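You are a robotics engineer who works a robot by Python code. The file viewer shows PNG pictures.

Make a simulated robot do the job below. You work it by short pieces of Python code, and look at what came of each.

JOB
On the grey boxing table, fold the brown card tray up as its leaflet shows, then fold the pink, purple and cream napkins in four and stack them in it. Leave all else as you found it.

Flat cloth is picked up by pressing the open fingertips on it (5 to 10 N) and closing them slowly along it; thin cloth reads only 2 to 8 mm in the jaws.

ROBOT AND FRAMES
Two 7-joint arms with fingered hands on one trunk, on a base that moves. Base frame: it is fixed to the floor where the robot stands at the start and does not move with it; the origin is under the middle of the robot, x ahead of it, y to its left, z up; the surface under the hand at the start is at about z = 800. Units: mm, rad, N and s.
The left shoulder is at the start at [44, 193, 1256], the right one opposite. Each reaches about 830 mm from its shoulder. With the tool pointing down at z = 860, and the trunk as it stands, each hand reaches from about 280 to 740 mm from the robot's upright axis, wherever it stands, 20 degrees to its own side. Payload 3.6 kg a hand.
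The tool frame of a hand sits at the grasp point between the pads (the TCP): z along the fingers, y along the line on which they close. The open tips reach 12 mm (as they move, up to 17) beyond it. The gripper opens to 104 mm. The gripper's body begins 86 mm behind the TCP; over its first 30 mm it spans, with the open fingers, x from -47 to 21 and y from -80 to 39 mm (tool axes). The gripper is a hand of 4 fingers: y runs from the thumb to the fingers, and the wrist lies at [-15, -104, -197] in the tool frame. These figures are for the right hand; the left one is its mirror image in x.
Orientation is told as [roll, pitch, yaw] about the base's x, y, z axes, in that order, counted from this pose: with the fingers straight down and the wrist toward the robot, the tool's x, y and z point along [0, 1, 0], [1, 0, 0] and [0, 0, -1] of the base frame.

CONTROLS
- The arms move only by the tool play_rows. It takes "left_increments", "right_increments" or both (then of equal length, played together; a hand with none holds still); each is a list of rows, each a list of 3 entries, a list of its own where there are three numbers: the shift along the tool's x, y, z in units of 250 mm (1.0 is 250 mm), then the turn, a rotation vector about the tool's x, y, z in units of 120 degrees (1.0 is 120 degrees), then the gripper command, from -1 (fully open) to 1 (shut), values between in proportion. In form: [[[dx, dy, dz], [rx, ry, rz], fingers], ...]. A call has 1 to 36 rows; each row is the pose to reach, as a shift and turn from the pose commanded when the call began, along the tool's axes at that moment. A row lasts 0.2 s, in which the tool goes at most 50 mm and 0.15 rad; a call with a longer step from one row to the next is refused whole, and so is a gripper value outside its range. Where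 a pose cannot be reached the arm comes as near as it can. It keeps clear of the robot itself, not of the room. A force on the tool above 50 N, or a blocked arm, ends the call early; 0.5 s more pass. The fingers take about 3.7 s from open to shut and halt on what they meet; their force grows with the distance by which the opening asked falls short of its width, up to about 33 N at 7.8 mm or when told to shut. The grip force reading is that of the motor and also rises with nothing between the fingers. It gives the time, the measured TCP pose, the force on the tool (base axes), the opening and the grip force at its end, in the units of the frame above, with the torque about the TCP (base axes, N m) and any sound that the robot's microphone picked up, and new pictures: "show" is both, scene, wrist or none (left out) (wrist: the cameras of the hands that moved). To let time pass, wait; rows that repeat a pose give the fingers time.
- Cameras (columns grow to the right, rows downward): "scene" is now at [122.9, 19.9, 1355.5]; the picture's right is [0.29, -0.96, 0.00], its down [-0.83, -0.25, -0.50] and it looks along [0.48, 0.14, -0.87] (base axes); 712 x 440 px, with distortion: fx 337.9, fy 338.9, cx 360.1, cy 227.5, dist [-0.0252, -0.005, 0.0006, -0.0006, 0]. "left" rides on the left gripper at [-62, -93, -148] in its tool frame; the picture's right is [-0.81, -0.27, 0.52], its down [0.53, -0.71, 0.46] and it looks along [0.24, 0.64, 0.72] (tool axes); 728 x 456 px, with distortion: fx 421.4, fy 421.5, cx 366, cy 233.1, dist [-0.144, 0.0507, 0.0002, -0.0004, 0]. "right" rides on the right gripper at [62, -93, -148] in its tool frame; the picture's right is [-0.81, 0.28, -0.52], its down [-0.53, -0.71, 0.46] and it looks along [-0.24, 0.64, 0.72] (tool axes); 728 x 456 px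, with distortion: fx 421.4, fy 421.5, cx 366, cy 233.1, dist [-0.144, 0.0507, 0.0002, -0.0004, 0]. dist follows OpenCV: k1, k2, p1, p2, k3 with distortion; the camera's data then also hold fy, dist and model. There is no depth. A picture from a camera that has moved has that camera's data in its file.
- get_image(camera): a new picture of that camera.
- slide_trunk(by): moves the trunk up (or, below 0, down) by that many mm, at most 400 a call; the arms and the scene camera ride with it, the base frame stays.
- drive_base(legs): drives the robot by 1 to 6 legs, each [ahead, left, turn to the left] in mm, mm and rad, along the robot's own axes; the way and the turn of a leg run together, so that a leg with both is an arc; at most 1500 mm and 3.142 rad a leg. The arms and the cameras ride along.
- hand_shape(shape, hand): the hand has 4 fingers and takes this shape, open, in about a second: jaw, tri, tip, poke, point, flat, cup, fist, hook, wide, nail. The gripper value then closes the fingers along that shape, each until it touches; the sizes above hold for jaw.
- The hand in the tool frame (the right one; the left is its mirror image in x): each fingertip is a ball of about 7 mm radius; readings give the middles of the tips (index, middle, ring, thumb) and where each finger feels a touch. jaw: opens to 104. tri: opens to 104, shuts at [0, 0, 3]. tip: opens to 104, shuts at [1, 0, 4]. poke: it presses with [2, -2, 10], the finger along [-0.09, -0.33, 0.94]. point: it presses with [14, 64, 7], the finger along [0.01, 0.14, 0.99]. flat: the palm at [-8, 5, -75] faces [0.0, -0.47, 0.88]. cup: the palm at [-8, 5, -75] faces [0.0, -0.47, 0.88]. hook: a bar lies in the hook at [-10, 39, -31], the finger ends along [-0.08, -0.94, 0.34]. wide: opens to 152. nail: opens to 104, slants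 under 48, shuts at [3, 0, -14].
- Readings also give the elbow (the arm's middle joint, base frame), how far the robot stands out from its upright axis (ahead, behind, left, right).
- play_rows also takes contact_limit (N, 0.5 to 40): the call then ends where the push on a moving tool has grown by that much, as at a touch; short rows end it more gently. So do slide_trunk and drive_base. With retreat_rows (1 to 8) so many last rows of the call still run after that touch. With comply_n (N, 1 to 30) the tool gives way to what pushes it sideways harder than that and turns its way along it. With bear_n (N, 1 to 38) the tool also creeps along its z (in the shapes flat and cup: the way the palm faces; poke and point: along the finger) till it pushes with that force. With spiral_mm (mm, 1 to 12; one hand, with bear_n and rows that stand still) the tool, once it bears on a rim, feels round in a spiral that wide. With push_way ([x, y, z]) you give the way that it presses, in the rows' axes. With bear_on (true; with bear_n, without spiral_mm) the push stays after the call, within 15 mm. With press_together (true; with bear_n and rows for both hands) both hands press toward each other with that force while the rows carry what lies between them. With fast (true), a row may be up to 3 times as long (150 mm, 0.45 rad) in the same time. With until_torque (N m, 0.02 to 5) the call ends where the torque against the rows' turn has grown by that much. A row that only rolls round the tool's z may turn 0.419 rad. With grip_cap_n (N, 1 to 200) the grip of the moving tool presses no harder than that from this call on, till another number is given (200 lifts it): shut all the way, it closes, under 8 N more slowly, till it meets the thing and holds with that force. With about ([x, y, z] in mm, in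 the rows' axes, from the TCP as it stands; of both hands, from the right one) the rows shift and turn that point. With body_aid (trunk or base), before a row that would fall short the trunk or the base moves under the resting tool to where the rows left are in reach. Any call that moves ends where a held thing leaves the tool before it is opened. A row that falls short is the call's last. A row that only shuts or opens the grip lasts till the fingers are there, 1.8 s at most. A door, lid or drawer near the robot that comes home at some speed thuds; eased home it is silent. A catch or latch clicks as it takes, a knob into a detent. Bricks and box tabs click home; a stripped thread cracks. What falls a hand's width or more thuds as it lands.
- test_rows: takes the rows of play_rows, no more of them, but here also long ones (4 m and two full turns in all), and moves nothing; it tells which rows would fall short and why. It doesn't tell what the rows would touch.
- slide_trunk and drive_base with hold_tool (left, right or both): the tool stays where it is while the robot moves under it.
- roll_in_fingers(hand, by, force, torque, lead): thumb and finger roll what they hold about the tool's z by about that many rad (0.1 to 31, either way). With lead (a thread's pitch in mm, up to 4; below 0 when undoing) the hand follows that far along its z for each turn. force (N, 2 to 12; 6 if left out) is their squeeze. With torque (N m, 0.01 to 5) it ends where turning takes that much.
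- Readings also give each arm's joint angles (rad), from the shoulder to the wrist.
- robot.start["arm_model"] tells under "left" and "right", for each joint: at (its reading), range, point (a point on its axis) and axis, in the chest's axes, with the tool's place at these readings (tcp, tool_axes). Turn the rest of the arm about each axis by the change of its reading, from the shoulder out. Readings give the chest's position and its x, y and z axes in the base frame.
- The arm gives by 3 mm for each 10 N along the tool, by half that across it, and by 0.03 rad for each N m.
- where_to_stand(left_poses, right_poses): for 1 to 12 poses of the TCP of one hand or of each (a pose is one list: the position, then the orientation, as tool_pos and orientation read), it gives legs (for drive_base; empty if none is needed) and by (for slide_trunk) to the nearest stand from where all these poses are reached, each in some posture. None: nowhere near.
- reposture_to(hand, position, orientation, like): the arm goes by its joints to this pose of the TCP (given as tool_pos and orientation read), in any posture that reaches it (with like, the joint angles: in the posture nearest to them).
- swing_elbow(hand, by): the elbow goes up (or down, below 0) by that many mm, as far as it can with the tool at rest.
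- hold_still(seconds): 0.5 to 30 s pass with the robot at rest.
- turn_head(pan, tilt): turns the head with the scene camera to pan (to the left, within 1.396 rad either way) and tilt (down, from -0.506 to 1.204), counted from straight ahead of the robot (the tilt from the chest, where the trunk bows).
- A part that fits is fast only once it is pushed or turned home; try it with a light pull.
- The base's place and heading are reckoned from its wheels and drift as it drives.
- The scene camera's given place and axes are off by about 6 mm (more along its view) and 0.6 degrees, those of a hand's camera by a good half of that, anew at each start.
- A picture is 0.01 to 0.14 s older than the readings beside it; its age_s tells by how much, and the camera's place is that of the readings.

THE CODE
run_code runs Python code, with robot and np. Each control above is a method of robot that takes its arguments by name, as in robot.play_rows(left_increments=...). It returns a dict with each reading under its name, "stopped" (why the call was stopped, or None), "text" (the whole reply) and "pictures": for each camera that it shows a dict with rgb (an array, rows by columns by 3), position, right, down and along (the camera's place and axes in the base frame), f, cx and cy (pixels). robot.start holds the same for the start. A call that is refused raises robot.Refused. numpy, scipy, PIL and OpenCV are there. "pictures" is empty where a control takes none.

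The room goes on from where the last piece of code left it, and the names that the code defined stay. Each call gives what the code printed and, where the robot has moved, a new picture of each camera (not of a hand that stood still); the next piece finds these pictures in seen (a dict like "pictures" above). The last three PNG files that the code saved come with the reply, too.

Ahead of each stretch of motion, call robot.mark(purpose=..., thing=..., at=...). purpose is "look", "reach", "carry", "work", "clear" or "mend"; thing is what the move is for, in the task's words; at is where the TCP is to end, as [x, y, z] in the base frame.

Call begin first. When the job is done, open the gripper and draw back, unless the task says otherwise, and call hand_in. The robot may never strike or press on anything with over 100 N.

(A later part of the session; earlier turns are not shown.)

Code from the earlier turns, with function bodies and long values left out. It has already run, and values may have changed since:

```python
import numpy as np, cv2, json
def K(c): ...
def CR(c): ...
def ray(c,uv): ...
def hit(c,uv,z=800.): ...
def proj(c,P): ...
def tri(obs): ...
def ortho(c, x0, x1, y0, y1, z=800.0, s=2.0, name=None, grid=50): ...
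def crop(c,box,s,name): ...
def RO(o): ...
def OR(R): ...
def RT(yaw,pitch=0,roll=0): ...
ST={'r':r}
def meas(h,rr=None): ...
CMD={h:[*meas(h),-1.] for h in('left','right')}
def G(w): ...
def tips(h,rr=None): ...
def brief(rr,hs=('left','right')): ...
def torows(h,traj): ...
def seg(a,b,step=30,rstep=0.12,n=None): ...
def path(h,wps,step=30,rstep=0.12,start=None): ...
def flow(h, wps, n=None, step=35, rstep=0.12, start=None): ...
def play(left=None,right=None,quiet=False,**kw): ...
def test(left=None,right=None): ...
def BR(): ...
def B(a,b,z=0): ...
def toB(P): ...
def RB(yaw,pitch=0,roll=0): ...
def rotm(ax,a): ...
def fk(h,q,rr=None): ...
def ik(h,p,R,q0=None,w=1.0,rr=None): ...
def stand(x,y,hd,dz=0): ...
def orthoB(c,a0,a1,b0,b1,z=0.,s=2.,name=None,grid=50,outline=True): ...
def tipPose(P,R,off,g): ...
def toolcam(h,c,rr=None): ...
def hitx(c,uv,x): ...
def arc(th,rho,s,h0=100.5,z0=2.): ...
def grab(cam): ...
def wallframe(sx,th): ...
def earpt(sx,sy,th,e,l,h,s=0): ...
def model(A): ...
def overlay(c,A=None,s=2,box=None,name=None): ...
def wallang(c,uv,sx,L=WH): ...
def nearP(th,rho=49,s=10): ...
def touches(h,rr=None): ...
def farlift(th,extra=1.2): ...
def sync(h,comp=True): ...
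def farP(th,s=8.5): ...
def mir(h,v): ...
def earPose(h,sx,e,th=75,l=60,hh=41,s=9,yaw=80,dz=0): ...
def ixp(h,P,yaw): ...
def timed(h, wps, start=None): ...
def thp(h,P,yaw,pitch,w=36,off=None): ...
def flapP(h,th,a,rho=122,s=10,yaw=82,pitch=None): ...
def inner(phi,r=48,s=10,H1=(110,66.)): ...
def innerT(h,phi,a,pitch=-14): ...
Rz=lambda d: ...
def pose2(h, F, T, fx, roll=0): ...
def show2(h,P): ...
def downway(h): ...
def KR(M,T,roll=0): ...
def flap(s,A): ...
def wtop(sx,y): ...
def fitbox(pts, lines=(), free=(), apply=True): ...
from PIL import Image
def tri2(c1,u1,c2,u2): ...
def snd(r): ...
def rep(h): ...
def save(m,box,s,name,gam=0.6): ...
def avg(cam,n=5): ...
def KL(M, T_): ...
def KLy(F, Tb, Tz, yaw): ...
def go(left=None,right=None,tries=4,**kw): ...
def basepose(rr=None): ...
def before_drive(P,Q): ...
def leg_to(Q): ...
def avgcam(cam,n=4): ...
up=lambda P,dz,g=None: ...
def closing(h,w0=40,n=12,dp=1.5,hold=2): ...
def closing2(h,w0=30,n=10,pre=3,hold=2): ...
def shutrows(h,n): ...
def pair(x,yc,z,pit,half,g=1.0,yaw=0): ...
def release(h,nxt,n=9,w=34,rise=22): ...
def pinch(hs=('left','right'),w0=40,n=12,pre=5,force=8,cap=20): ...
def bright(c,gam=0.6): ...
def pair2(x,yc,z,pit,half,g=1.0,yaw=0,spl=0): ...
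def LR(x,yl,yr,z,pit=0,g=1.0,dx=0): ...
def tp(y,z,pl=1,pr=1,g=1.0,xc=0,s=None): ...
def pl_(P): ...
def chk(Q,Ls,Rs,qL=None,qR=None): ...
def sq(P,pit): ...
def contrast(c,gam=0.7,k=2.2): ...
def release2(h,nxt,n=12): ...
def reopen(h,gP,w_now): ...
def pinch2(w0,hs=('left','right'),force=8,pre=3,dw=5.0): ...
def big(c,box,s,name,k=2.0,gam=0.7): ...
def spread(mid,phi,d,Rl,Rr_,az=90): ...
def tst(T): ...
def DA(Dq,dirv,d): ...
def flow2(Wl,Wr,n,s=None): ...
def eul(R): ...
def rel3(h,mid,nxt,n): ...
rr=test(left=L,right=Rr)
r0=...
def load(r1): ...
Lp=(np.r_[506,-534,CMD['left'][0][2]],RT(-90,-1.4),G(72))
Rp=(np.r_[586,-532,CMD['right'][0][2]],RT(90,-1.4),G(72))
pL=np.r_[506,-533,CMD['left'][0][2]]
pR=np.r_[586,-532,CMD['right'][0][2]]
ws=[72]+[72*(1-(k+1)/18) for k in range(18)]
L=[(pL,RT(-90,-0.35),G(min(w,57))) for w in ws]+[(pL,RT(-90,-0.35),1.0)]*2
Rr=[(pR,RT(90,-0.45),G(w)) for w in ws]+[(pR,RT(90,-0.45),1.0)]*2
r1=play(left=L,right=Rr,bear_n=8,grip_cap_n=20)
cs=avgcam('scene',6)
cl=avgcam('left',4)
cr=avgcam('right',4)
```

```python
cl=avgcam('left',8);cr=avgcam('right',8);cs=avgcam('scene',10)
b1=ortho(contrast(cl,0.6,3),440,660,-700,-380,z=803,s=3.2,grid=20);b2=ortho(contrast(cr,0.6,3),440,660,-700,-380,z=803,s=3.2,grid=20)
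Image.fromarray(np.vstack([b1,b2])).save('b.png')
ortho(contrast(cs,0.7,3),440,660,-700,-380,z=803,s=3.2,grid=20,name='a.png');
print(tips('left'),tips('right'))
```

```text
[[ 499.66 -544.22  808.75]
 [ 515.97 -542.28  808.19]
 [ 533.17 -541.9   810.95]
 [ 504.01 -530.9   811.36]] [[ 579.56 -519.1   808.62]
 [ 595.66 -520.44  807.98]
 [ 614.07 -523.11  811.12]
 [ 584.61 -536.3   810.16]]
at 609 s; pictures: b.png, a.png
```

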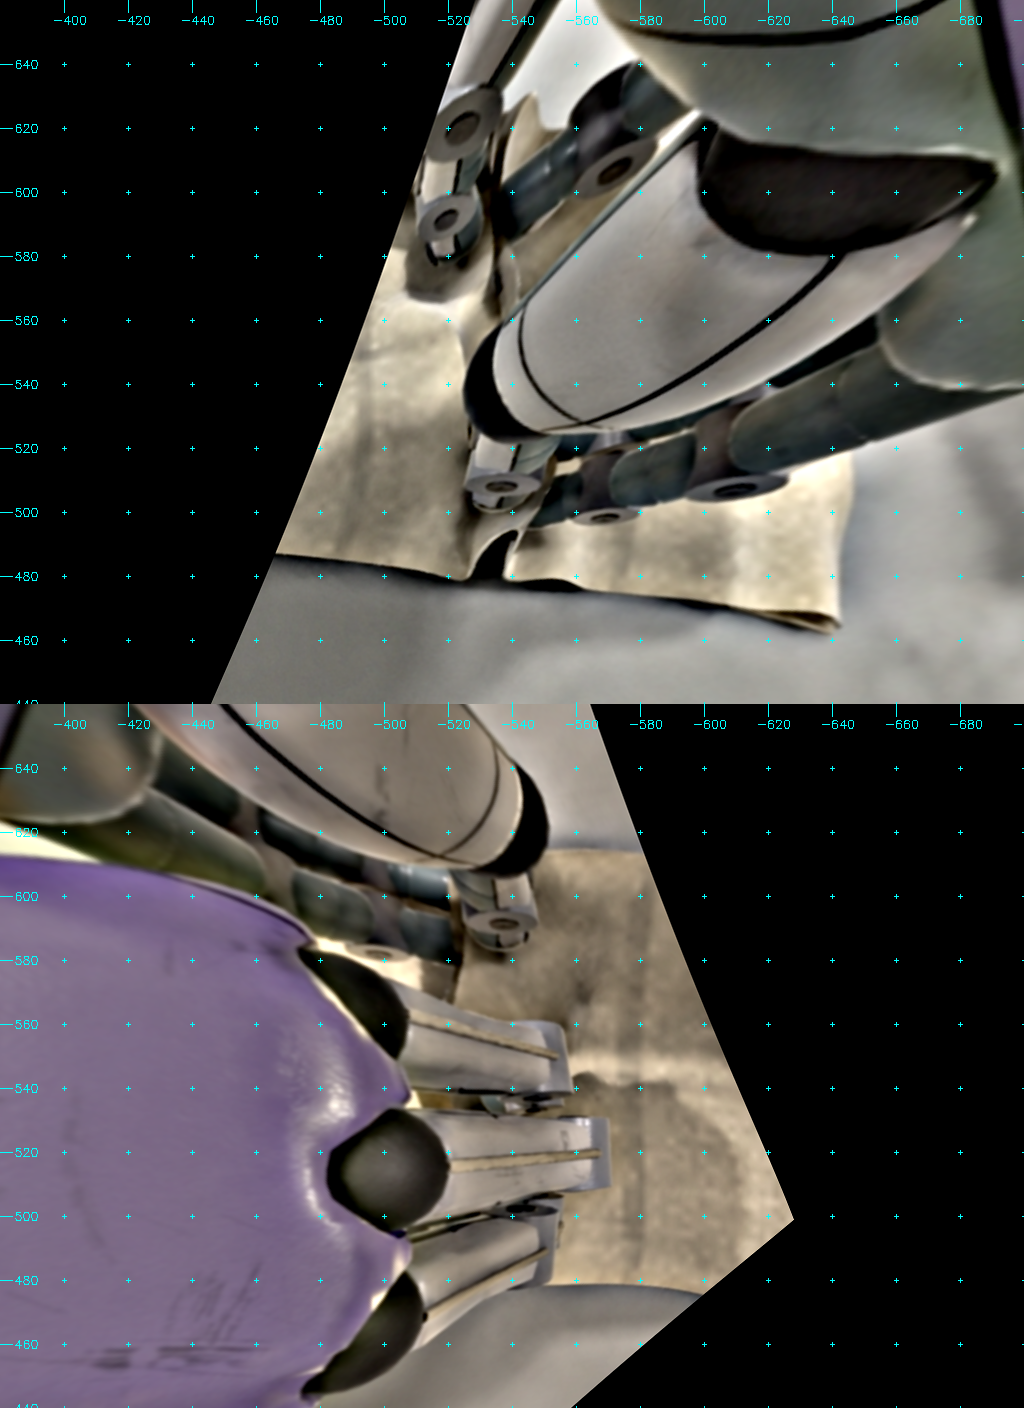

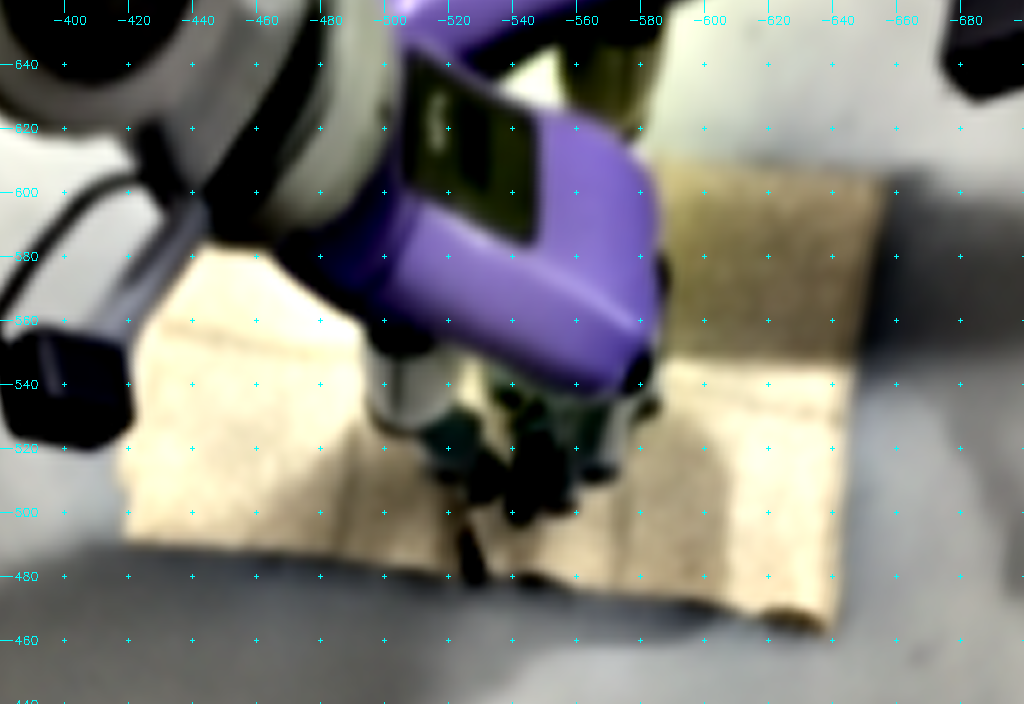

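```python
sync('right')
robot.mark(purpose='mend',thing='cream napkin: centre the far pinch on the midline',at=[586,-544,812])
p=CMD['right'][0].copy()
Rr=[(np.r_[586,-532,p[2]],RT(90,-0.45),G(w)) for w in (14,20,26,32,38,44,50,56,62,68,68)]
r1=play(right=Rr,bear_n=5);load(r1)
cl=avgcam('left',6);cr=avgcam('right',6);cs=avgcam('scene',8)
b1=ortho(contrast(cl,0.6,3),440,660,-700,-380,z=803,s=3.2,grid=20);b2=ortho(contrast(cr,0.6,3),440,660,-700,-380,z=803,s=3.2,grid=20)
Image.fromarray(np.vstack([b1,b2])).save('b.png')
ortho(contrast(cs,0.7,3),440,660,-700,-380,z=803,s=3.2,grid=20,name='a.png');
print(tips('left'),tips('right'))
```

```text
t 614.0 stopped: None
  right [ 586.7 -533.9  811.2] rpy [-0.11 -0.29 90.18] F [ 0.1 -0.8  5.3] T [0.01, -0.07, 0.01] w 68.0 gf 0.0
  > left_mean force: [1.49, 0.29, 9.04]
  > right_mean force: [-1.16, 0.35, 5.73]
  > right joints allow a turn about the tool's z of: [0.524, -0.698]
left [0.9 0.  9.5] [-0.06  0.06 -0.01] load centre toward fingers 6 w 2.7 [[-6.3, 8.6, 3.6], [11.7, 7.2, 3.5], [27.3, 3.9, 0.7], [-0.4, -2.9, 1.0]]
right [ 0.6 -1.1  5.3] [0.04 0.   0.03] load centre toward fingers 8 w 68.0 [[5.7, 40.9, 4.2], [-12.0, 43.4, 2.9], [-28.1, 41.6, -0.2], [-1.1, -42.2, 3.4]]
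[[ 499.97 -543.04  808.83]
 [ 517.98 -541.67  808.88]
 [ 533.59 -538.37  811.6 ]
 [ 505.9  -531.51  811.26]] [[ 580.88 -493.    807.19]
 [ 598.57 -490.45  808.54]
 [ 614.67 -492.21  811.66]
 [ 587.94 -576.08  807.59]]
at 614 s; pictures: scene, right, b.png, a.png
```

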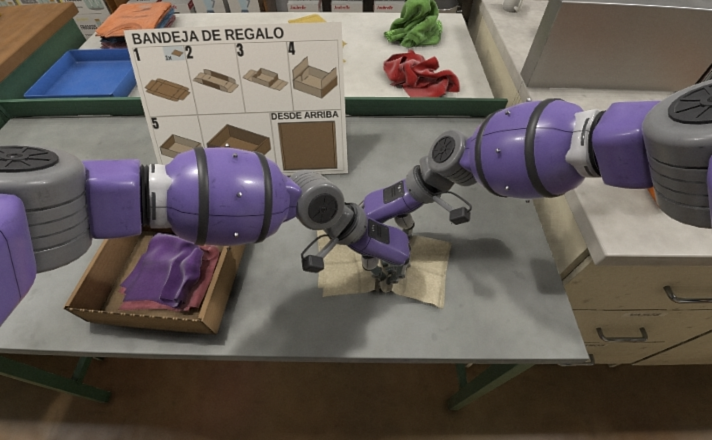

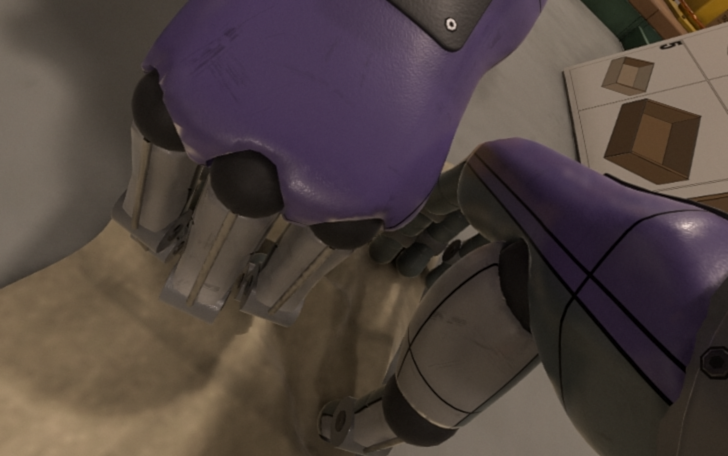

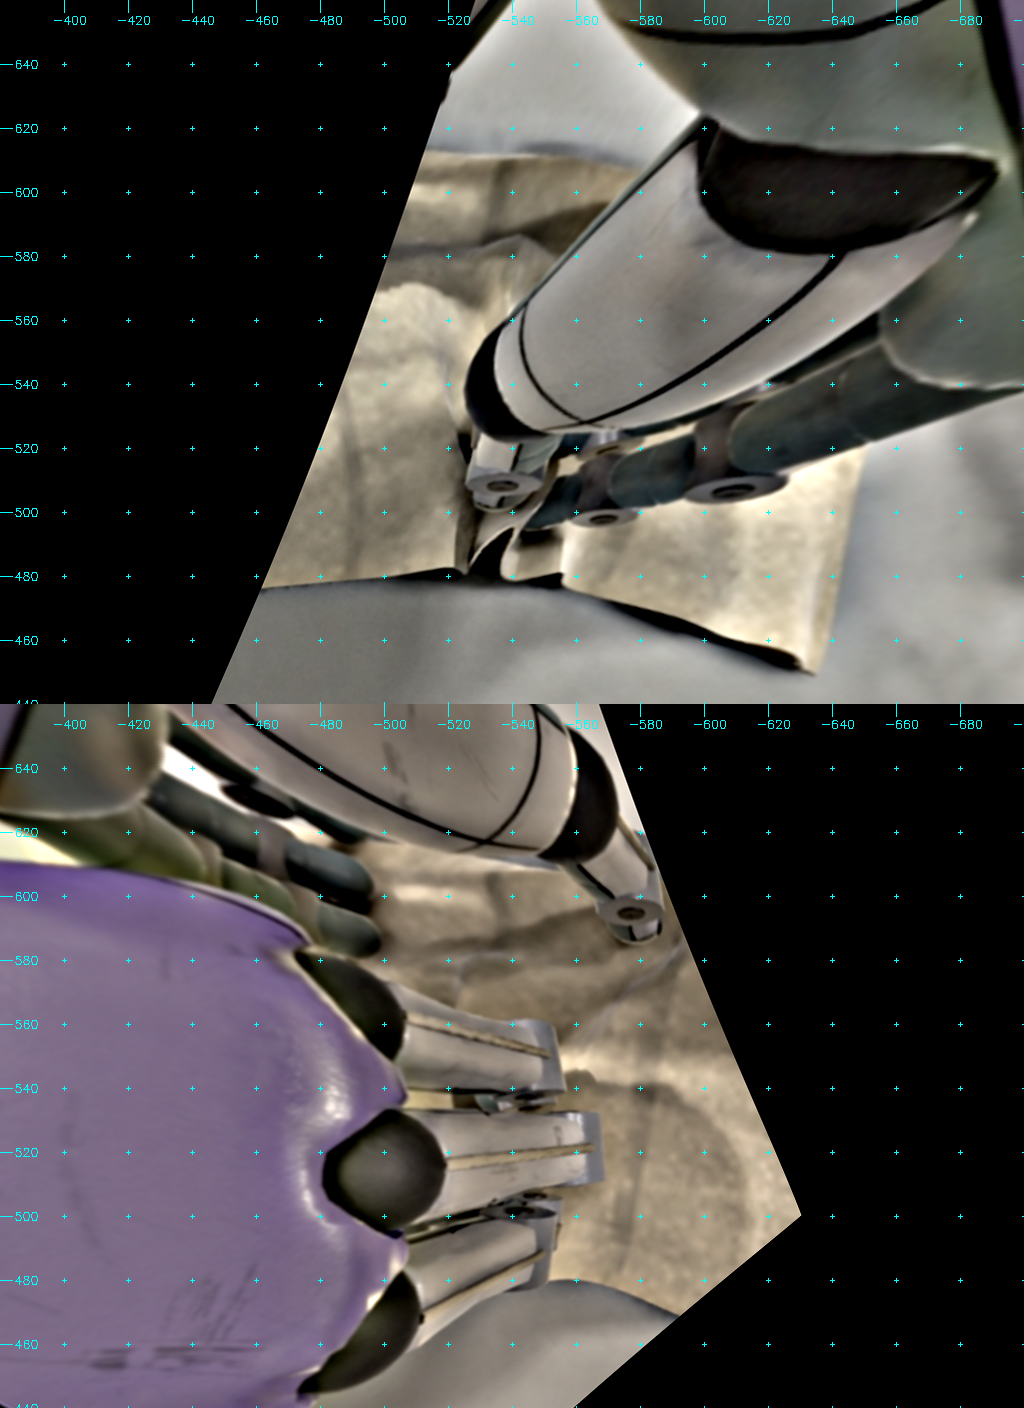

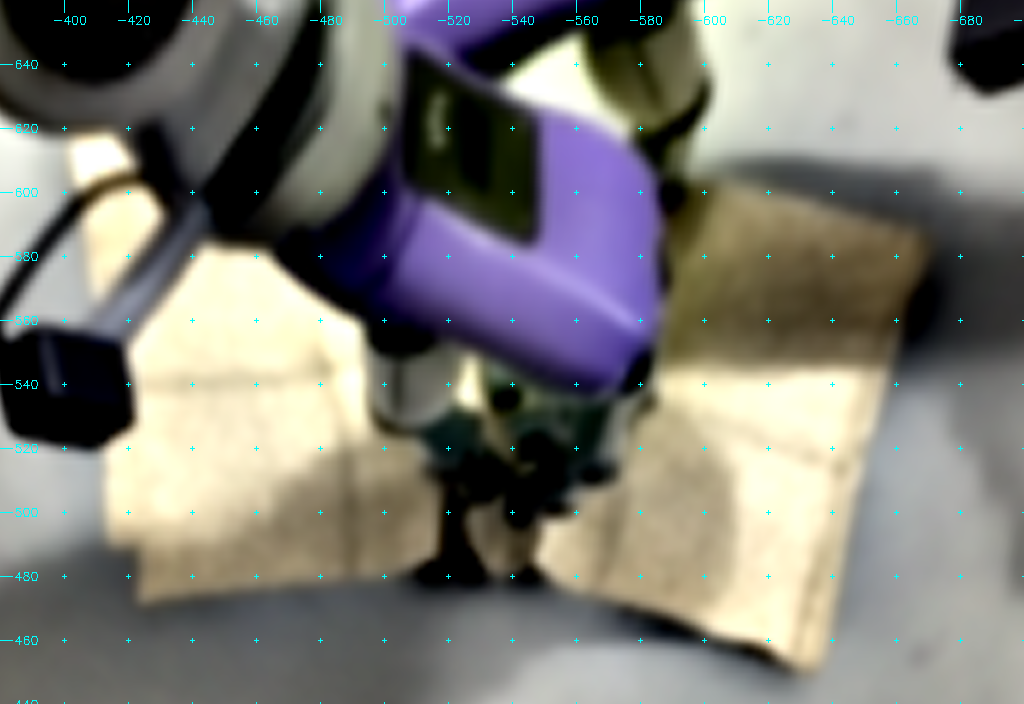

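```python
cl=avgcam('left',14);cs=avgcam('scene',14)
big(cl,(350,230,480,360),8,'a.png',k=2.0,gam=0.45);big(cs,(350,255,420,305),14,'b.png',k=2.0,gam=0.5)
```

```text
at 614 s; pictures: a.png, b.png
```

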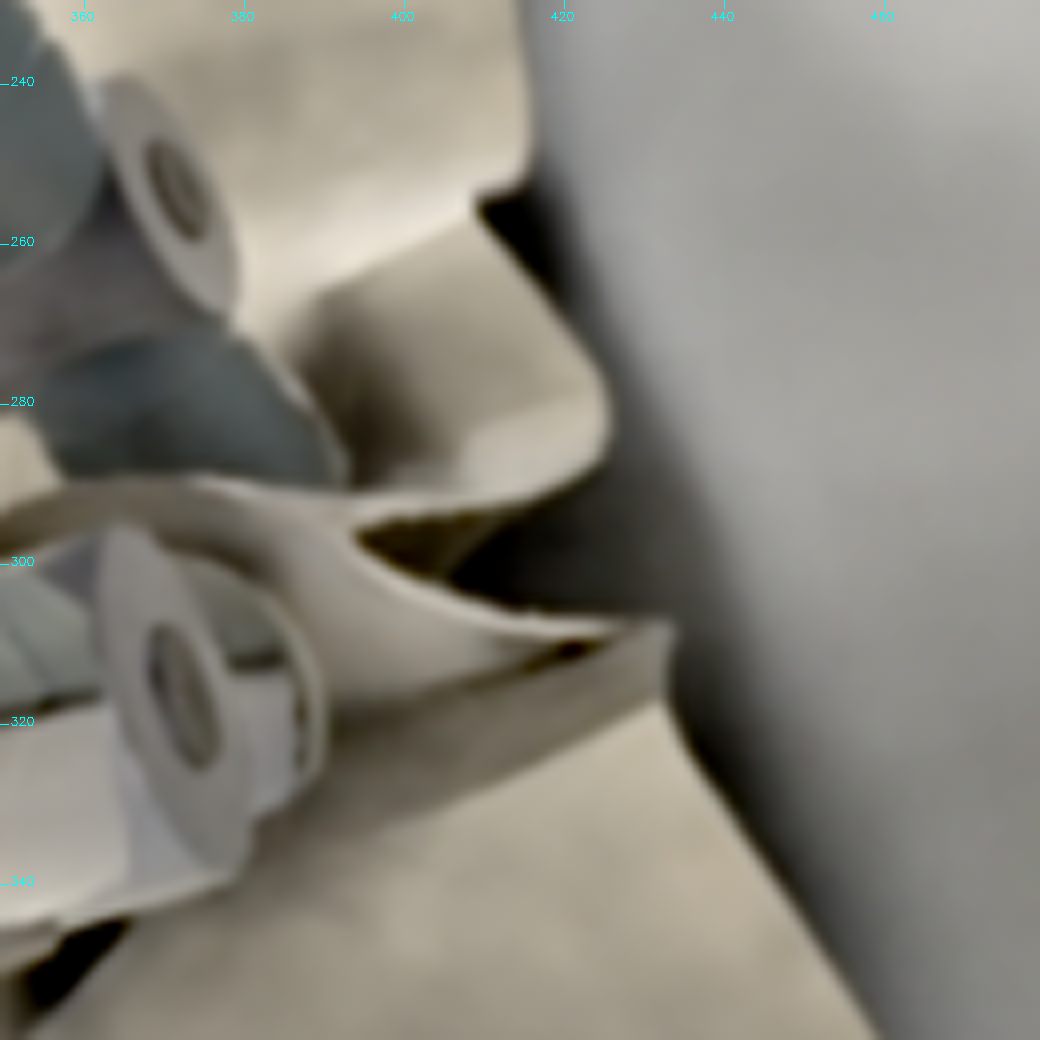

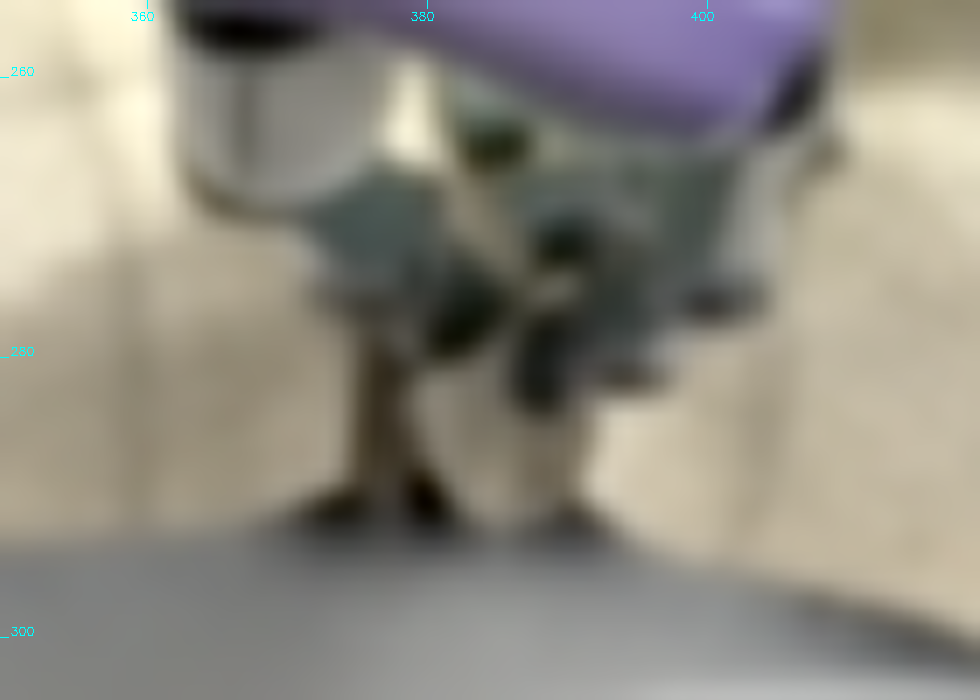

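```python
sync('left')
p=CMD['left'][0].copy()
L=[(np.r_[506,-533,p[2]],RT(-90,-0.35),G(w)) for w in (12,18,24,30,36,42,48,54,60,66,66)]
r1=play(left=L,bear_n=6);load(r1)
cl=avgcam('left',6);cr=avgcam('right',6);cs=avgcam('scene',8)
b1=ortho(contrast(cl,0.6,3),440,660,-700,-380,z=803,s=3.2,grid=20);b2=ortho(contrast(cr,0.6,3),440,660,-700,-380,z=803,s=3.2,grid=20)
Image.fromarray(np.vstack([b1,b2])).save('b.png')
ortho(contrast(cs,0.7,3),440,660,-700,-380,z=803,s=3.2,grid=20,name='a.png');
print(tips('left'),tips('right'))
```

```text
t 617.2 stopped: None
  left [ 505.5 -533.   811.8] rpy [  0.    -0.69 -90.18] F [ 0.6 -0.6  5.4] T [-0.24, 0.08, 0.0] w 41.9 gf 7.4
  > left_mean force: [0.34, 0.26, 6.39]
  > right_mean force: [-0.28, 1.0, 5.48]
  > left joints allow a turn about the tool's z of: [1.396, 0.0]
left [ 0.3 -1.1  5.5] [-0.17  0.05  0.  ] load centre toward fingers 31 w 41.9 [[-6.3, 26.9, 4.1], [11.3, 31.6, 3.4], [28.1, 34.7, -0.1], [-1.3, -14.9, -1.0]]
right [0.1 0.5 6.1] [0.05 0.06 0.  ] load centre toward fingers 8 w 35.4 [[6.2, 23.1, 4.1], [-11.1, 26.2, 4.1], [-28.0, 19.6, -0.2], [0.1, -22.7, 3.1]]
[[ 499.11 -559.93  808.02]
 [ 516.7  -564.67  808.78]
 [ 533.49 -567.79  812.32]
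 [ 504.25 -518.08  812.62]] [[ 579.87 -510.1   807.57]
 [ 597.16 -506.96  807.65]
 [ 614.06 -513.54  811.99]
 [ 586.06 -555.89  808.41]]
at 618 s; pictures: scene, right, left, b.png, a.png
```

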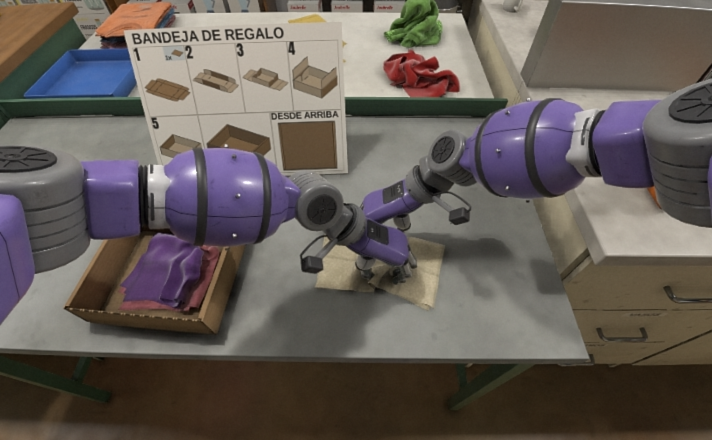

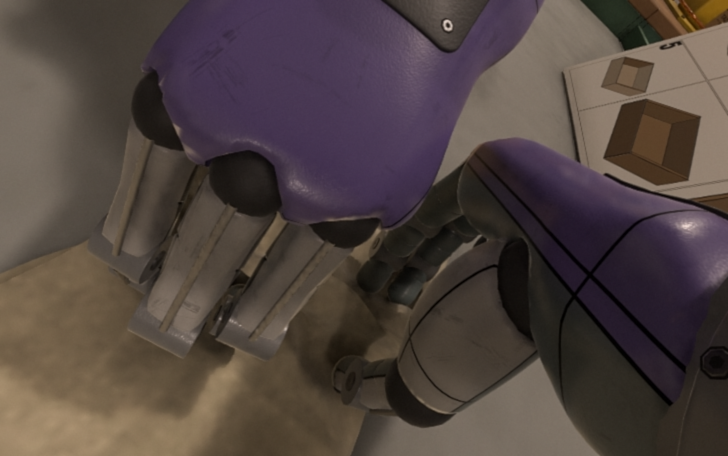

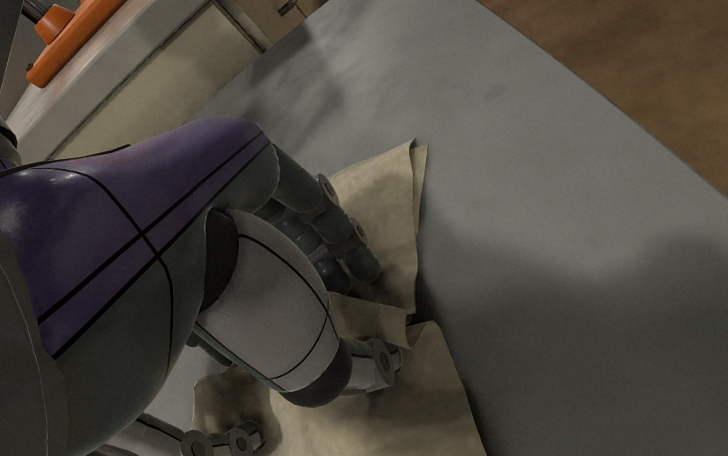

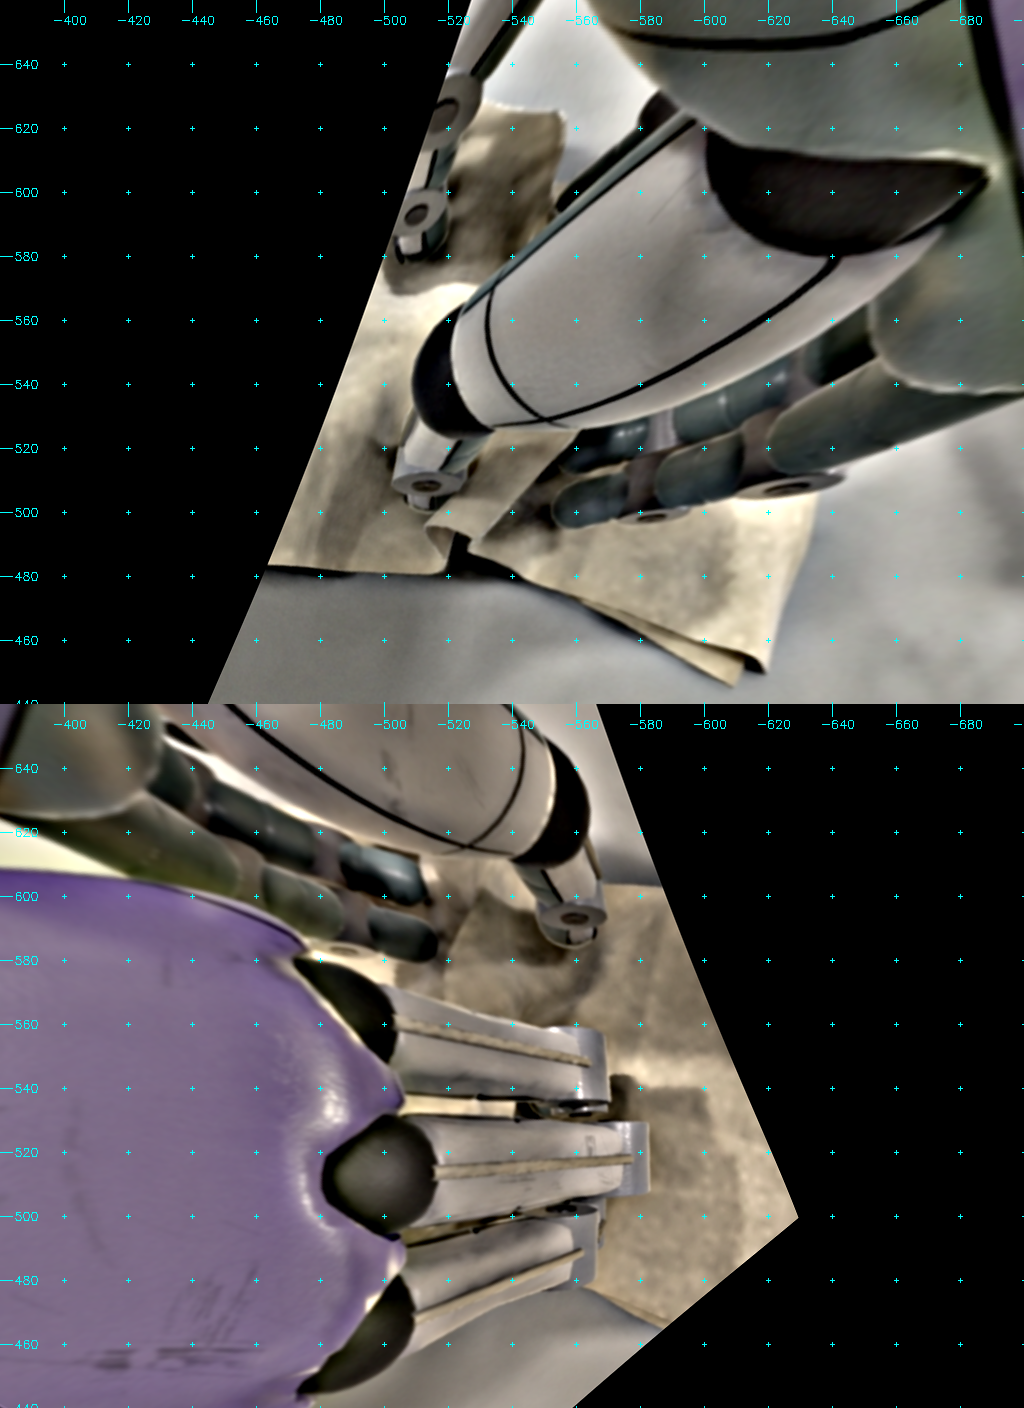

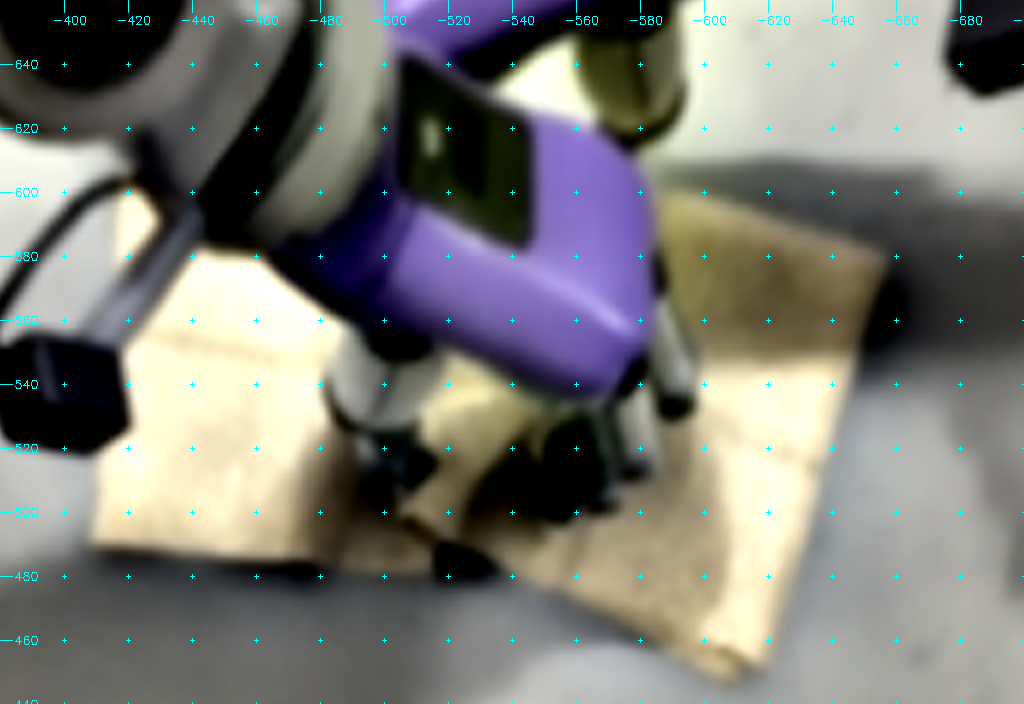

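```python
for h in ('left','right'): sync(h,comp=False)
print(ST['r']['right_finger_force'])
pl,pr=CMD['left'][0].copy(),CMD['right'][0].copy()
CMD['left'][2]=G(44);CMD['right'][2]=G(38)
L=[(pl+[0,0,4],RT(-90,0),G(46))]+flow('left',[(np.array([506,-524,836.]),RT(-90,0),G(70)),(np.array([506,-490,862.]),RT(-90,0),G(76))],start=(pl+[0,0,4],RT(-90,0),G(46)),n=6)
Rr=[(pr+[0,0,4],RT(90,0),G(40))]+flow('right',[(np.array([588,-540,838.]),RT(90,0),G(66)),(np.array([588,-576,864.]),RT(90,0),G(76))],start=(pr+[0,0,4],RT(90,0),G(40)),n=6)
robot.mark(purpose='mend',thing='cream napkin: lift off to pinch its midline afresh',at=[506,-490,862])
r1=play(left=L,right=Rr)
cl=avgcam('left',6);cr=avgcam('right',6);cs=avgcam('scene',8)
b1=ortho(contrast(cl,0.6,2.5),430,650,-700,-380,z=803,s=3.2,grid=20);b2=ortho(contrast(cr,0.6,2.5),430,650,-700,-380,z=803,s=3.2,grid=20)
Image.fromarray(np.vstack([b1,b2])).save('b.png')
ortho(contrast(cs,0.7,2.5),430,650,-700,-380,z=803,s=3.2,grid=20,name='a.png');
```

```text
0.7
t 619.9 stopped: None
  left [ 505.9 -488.6  859.4] rpy [  0.11   0.29 -90.13] F [ 0.5  0.3 -0.1] T [-0.04, 0.05, -0.04] w 77.2 gf 0.0
  right [ 587.9 -576.2  862. ] rpy [ 0.23 -0.23 90.13] F [-0.1  0.1 -0.3] T [0.02, -0.02, -0.01] w 73.7 gf 0.1
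  > left joints allow a turn about the tool's z of: [2.618, -0.175]
  > right joints allow a turn about the tool's z of: [0.524, -1.222]
at 620 s; pictures: scene, right, left, b.png, a.png
```

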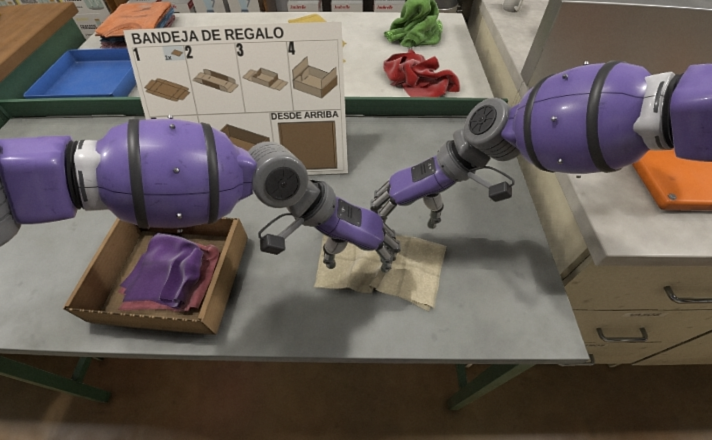

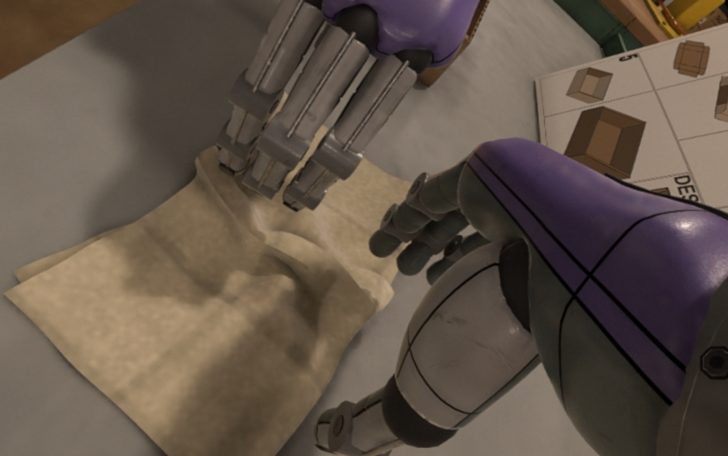

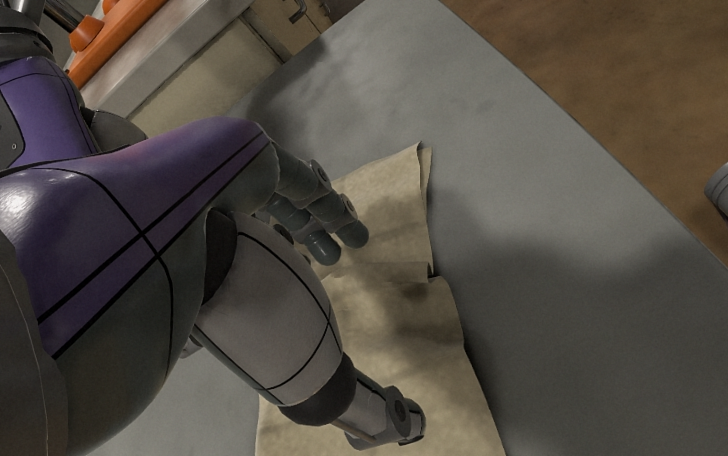

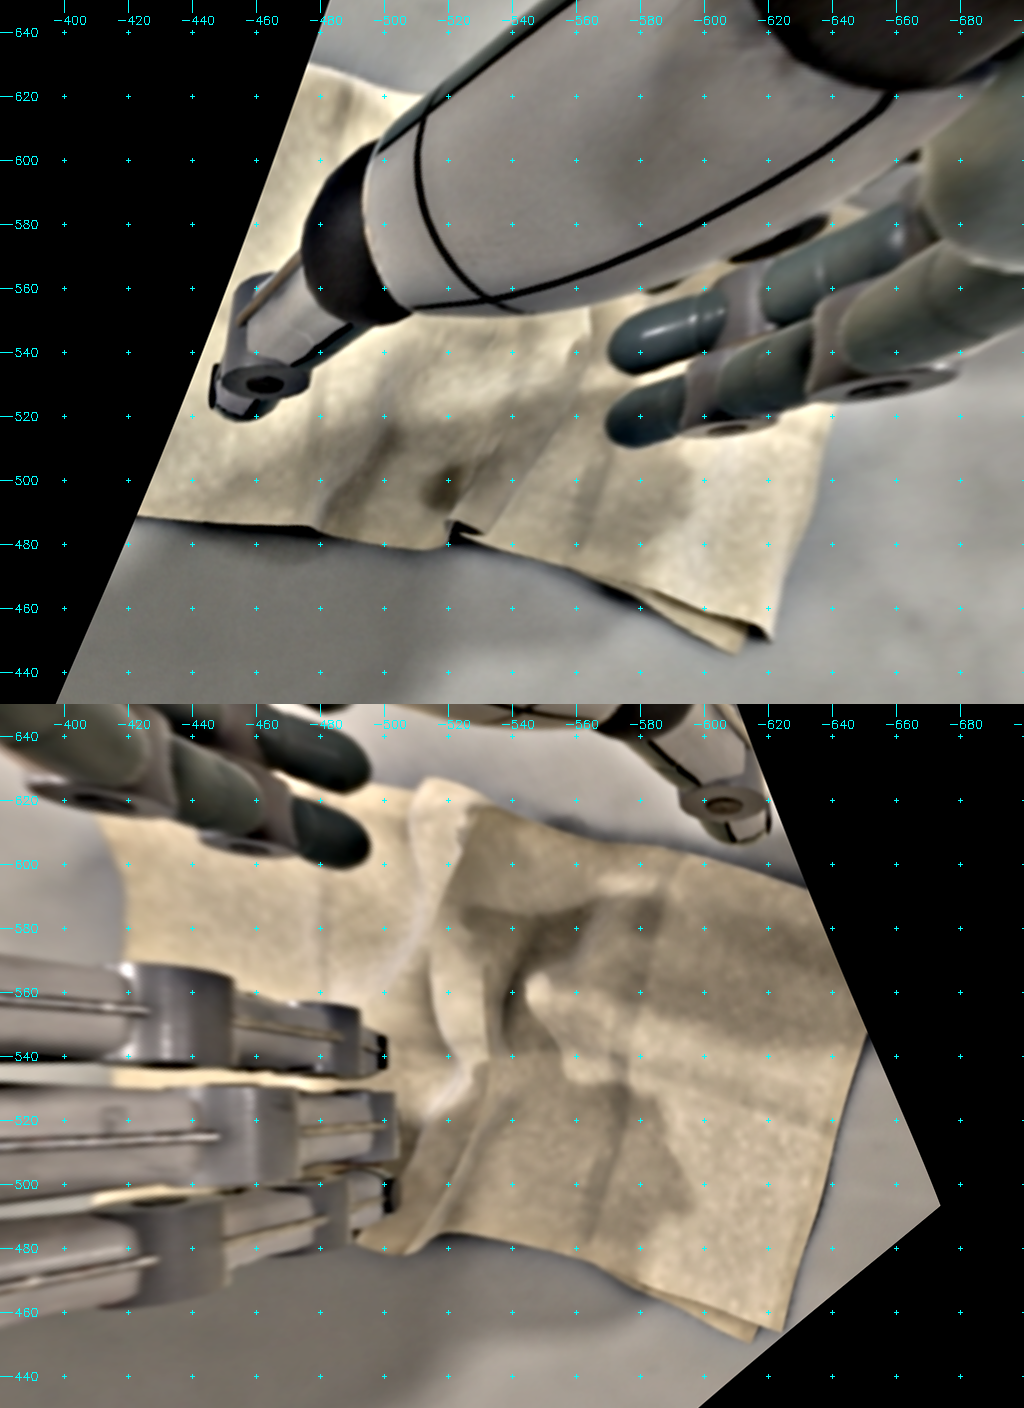

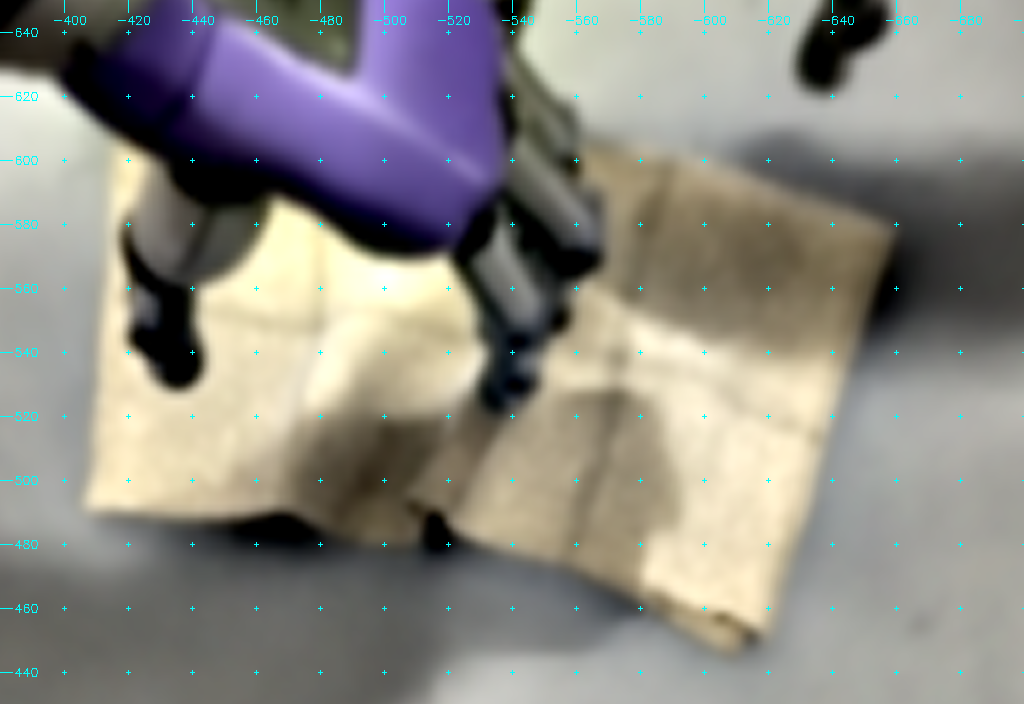

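```python
for h in ('left','right'): sync(h,comp=False); CMD[h][2]=G(76)
La=(np.array([520,-434,818.]),RT(-90,0),1.0);Ra=(np.array([490,-606,818.]),RT(76,0),1.0)
L=flow('left',[(np.array([516,-446,850.]),RT(-90,0),G(25)),La],n=12)
Rr=flow('right',[(np.array([525,-604,852.]),RT(82,0),G(25)),Ra],n=12)
Lb=(np.array([512,-413,818.]),RT(-90,0),1.0);Rb=(np.array([512,-650,818.]),RT(90,0),1.0)
rr=test(left=L+seg(La,Lb,n=5),right=Rr+seg(Ra,Rb,n=5))
if rr['text'].startswith('every'):
    robot.mark(purpose='mend',thing='cream napkin: smooth the strip flat',at=[512,-413,812])
    r0=play(left=L,right=Rr)
    print(r0['left_grip_width'],r0['right_grip_width'])
```

```text
every row is in reach
left fingertips at the last pose, as now bent (base frame): [[506.0, -457.0, 814.0], [523.0, -458.0, 813.0], [540.0, -458.0, 816.0], [511.0, -367.0, 815.0]]
right fingertips at the last pose, as now bent (base frame): [[506.0, -605.0, 813.0], [523.0, -605.0, 813.0], [540.0, -604.0, 816.0], [511.0, -696.0, 815.0]]
t 622.8 stopped: None
  left [ 520.  -433.5  817.9] rpy [ -0.17   0.29 -89.9 ] F [0.3 0.4 0.1] T [-0.04, 0.03, -0.01] w 0.0 gf 13.6
  right [ 490.  -605.9  817.7] rpy [-0.29  0.17 76.03] F [-0.2  0.2  0.2] T [-0.03, -0.03, -0.01] w 0.0 gf 7.4
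  > left joints allow a turn about the tool's z of: [2.443, -0.175]
  > right joints allow a turn about the tool's z of: [0.0, -4.887]
0.0 0.0
at 623 s; pictures: scene, right, left
```

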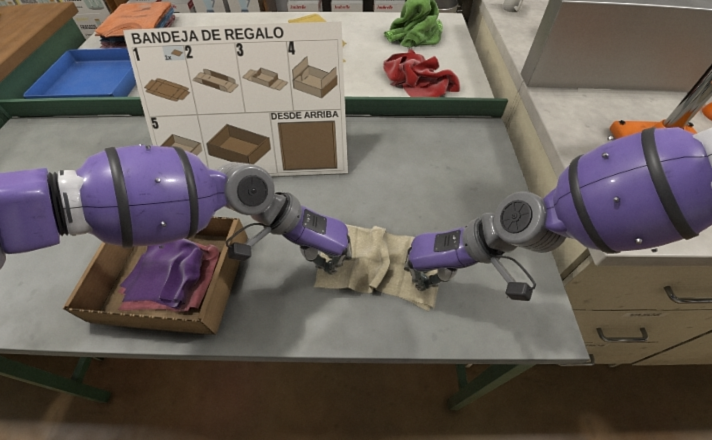

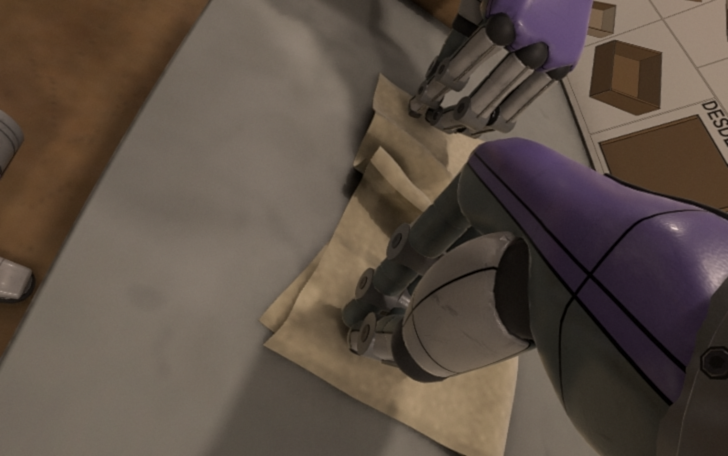

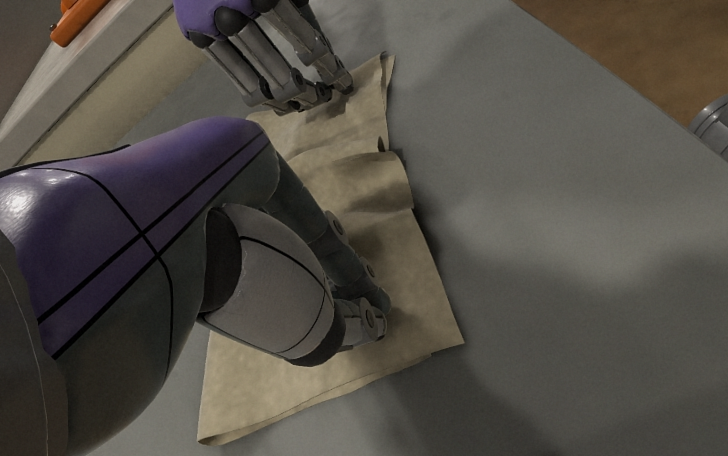

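```python
L=[La]*4+seg(La,Lb,n=9)+[Lb];Rr=[Ra]*4+seg(Ra,Rb,n=9)+[Rb]
r1=play(left=L,right=Rr,bear_n=6)
cl=avgcam('left',4);cr=avgcam('right',4);cs=avgcam('scene',8)
ortho(contrast(cs,0.7,2.5),430,650,-700,-380,z=803,s=3.2,grid=20,name='a.png');
b1=ortho(contrast(cl,0.6,2.5),430,650,-700,-380,z=803,s=3.2,grid=20);b2=ortho(contrast(cr,0.6,2.5),430,650,-700,-380,z=803,s=3.2,grid=20)
Image.fromarray(np.vstack([b1,b2])).save('b.png')
```

```text
t 626.4 stopped: None
  left [ 512.1 -415.1  812.3] rpy [ -0.11   0.   -89.78] F [ 1.1 -2.3  4.9] T [-0.09, 0.02, 0.02] w 0.0 gf 19.8
  right [ 511.9 -648.1  811.9] rpy [ 0.   0.  89.9] F [-1.3  3.   6.5] T [0.09, -0.04, -0.03] w 0.0 gf 19.9
  > left joints allow a turn about the tool's z of: [2.443, -0.175]
  > right joints allow a turn about the tool's z of: [0.524, -4.538]
at 626 s; pictures: scene, right, left, a.png, b.png
```

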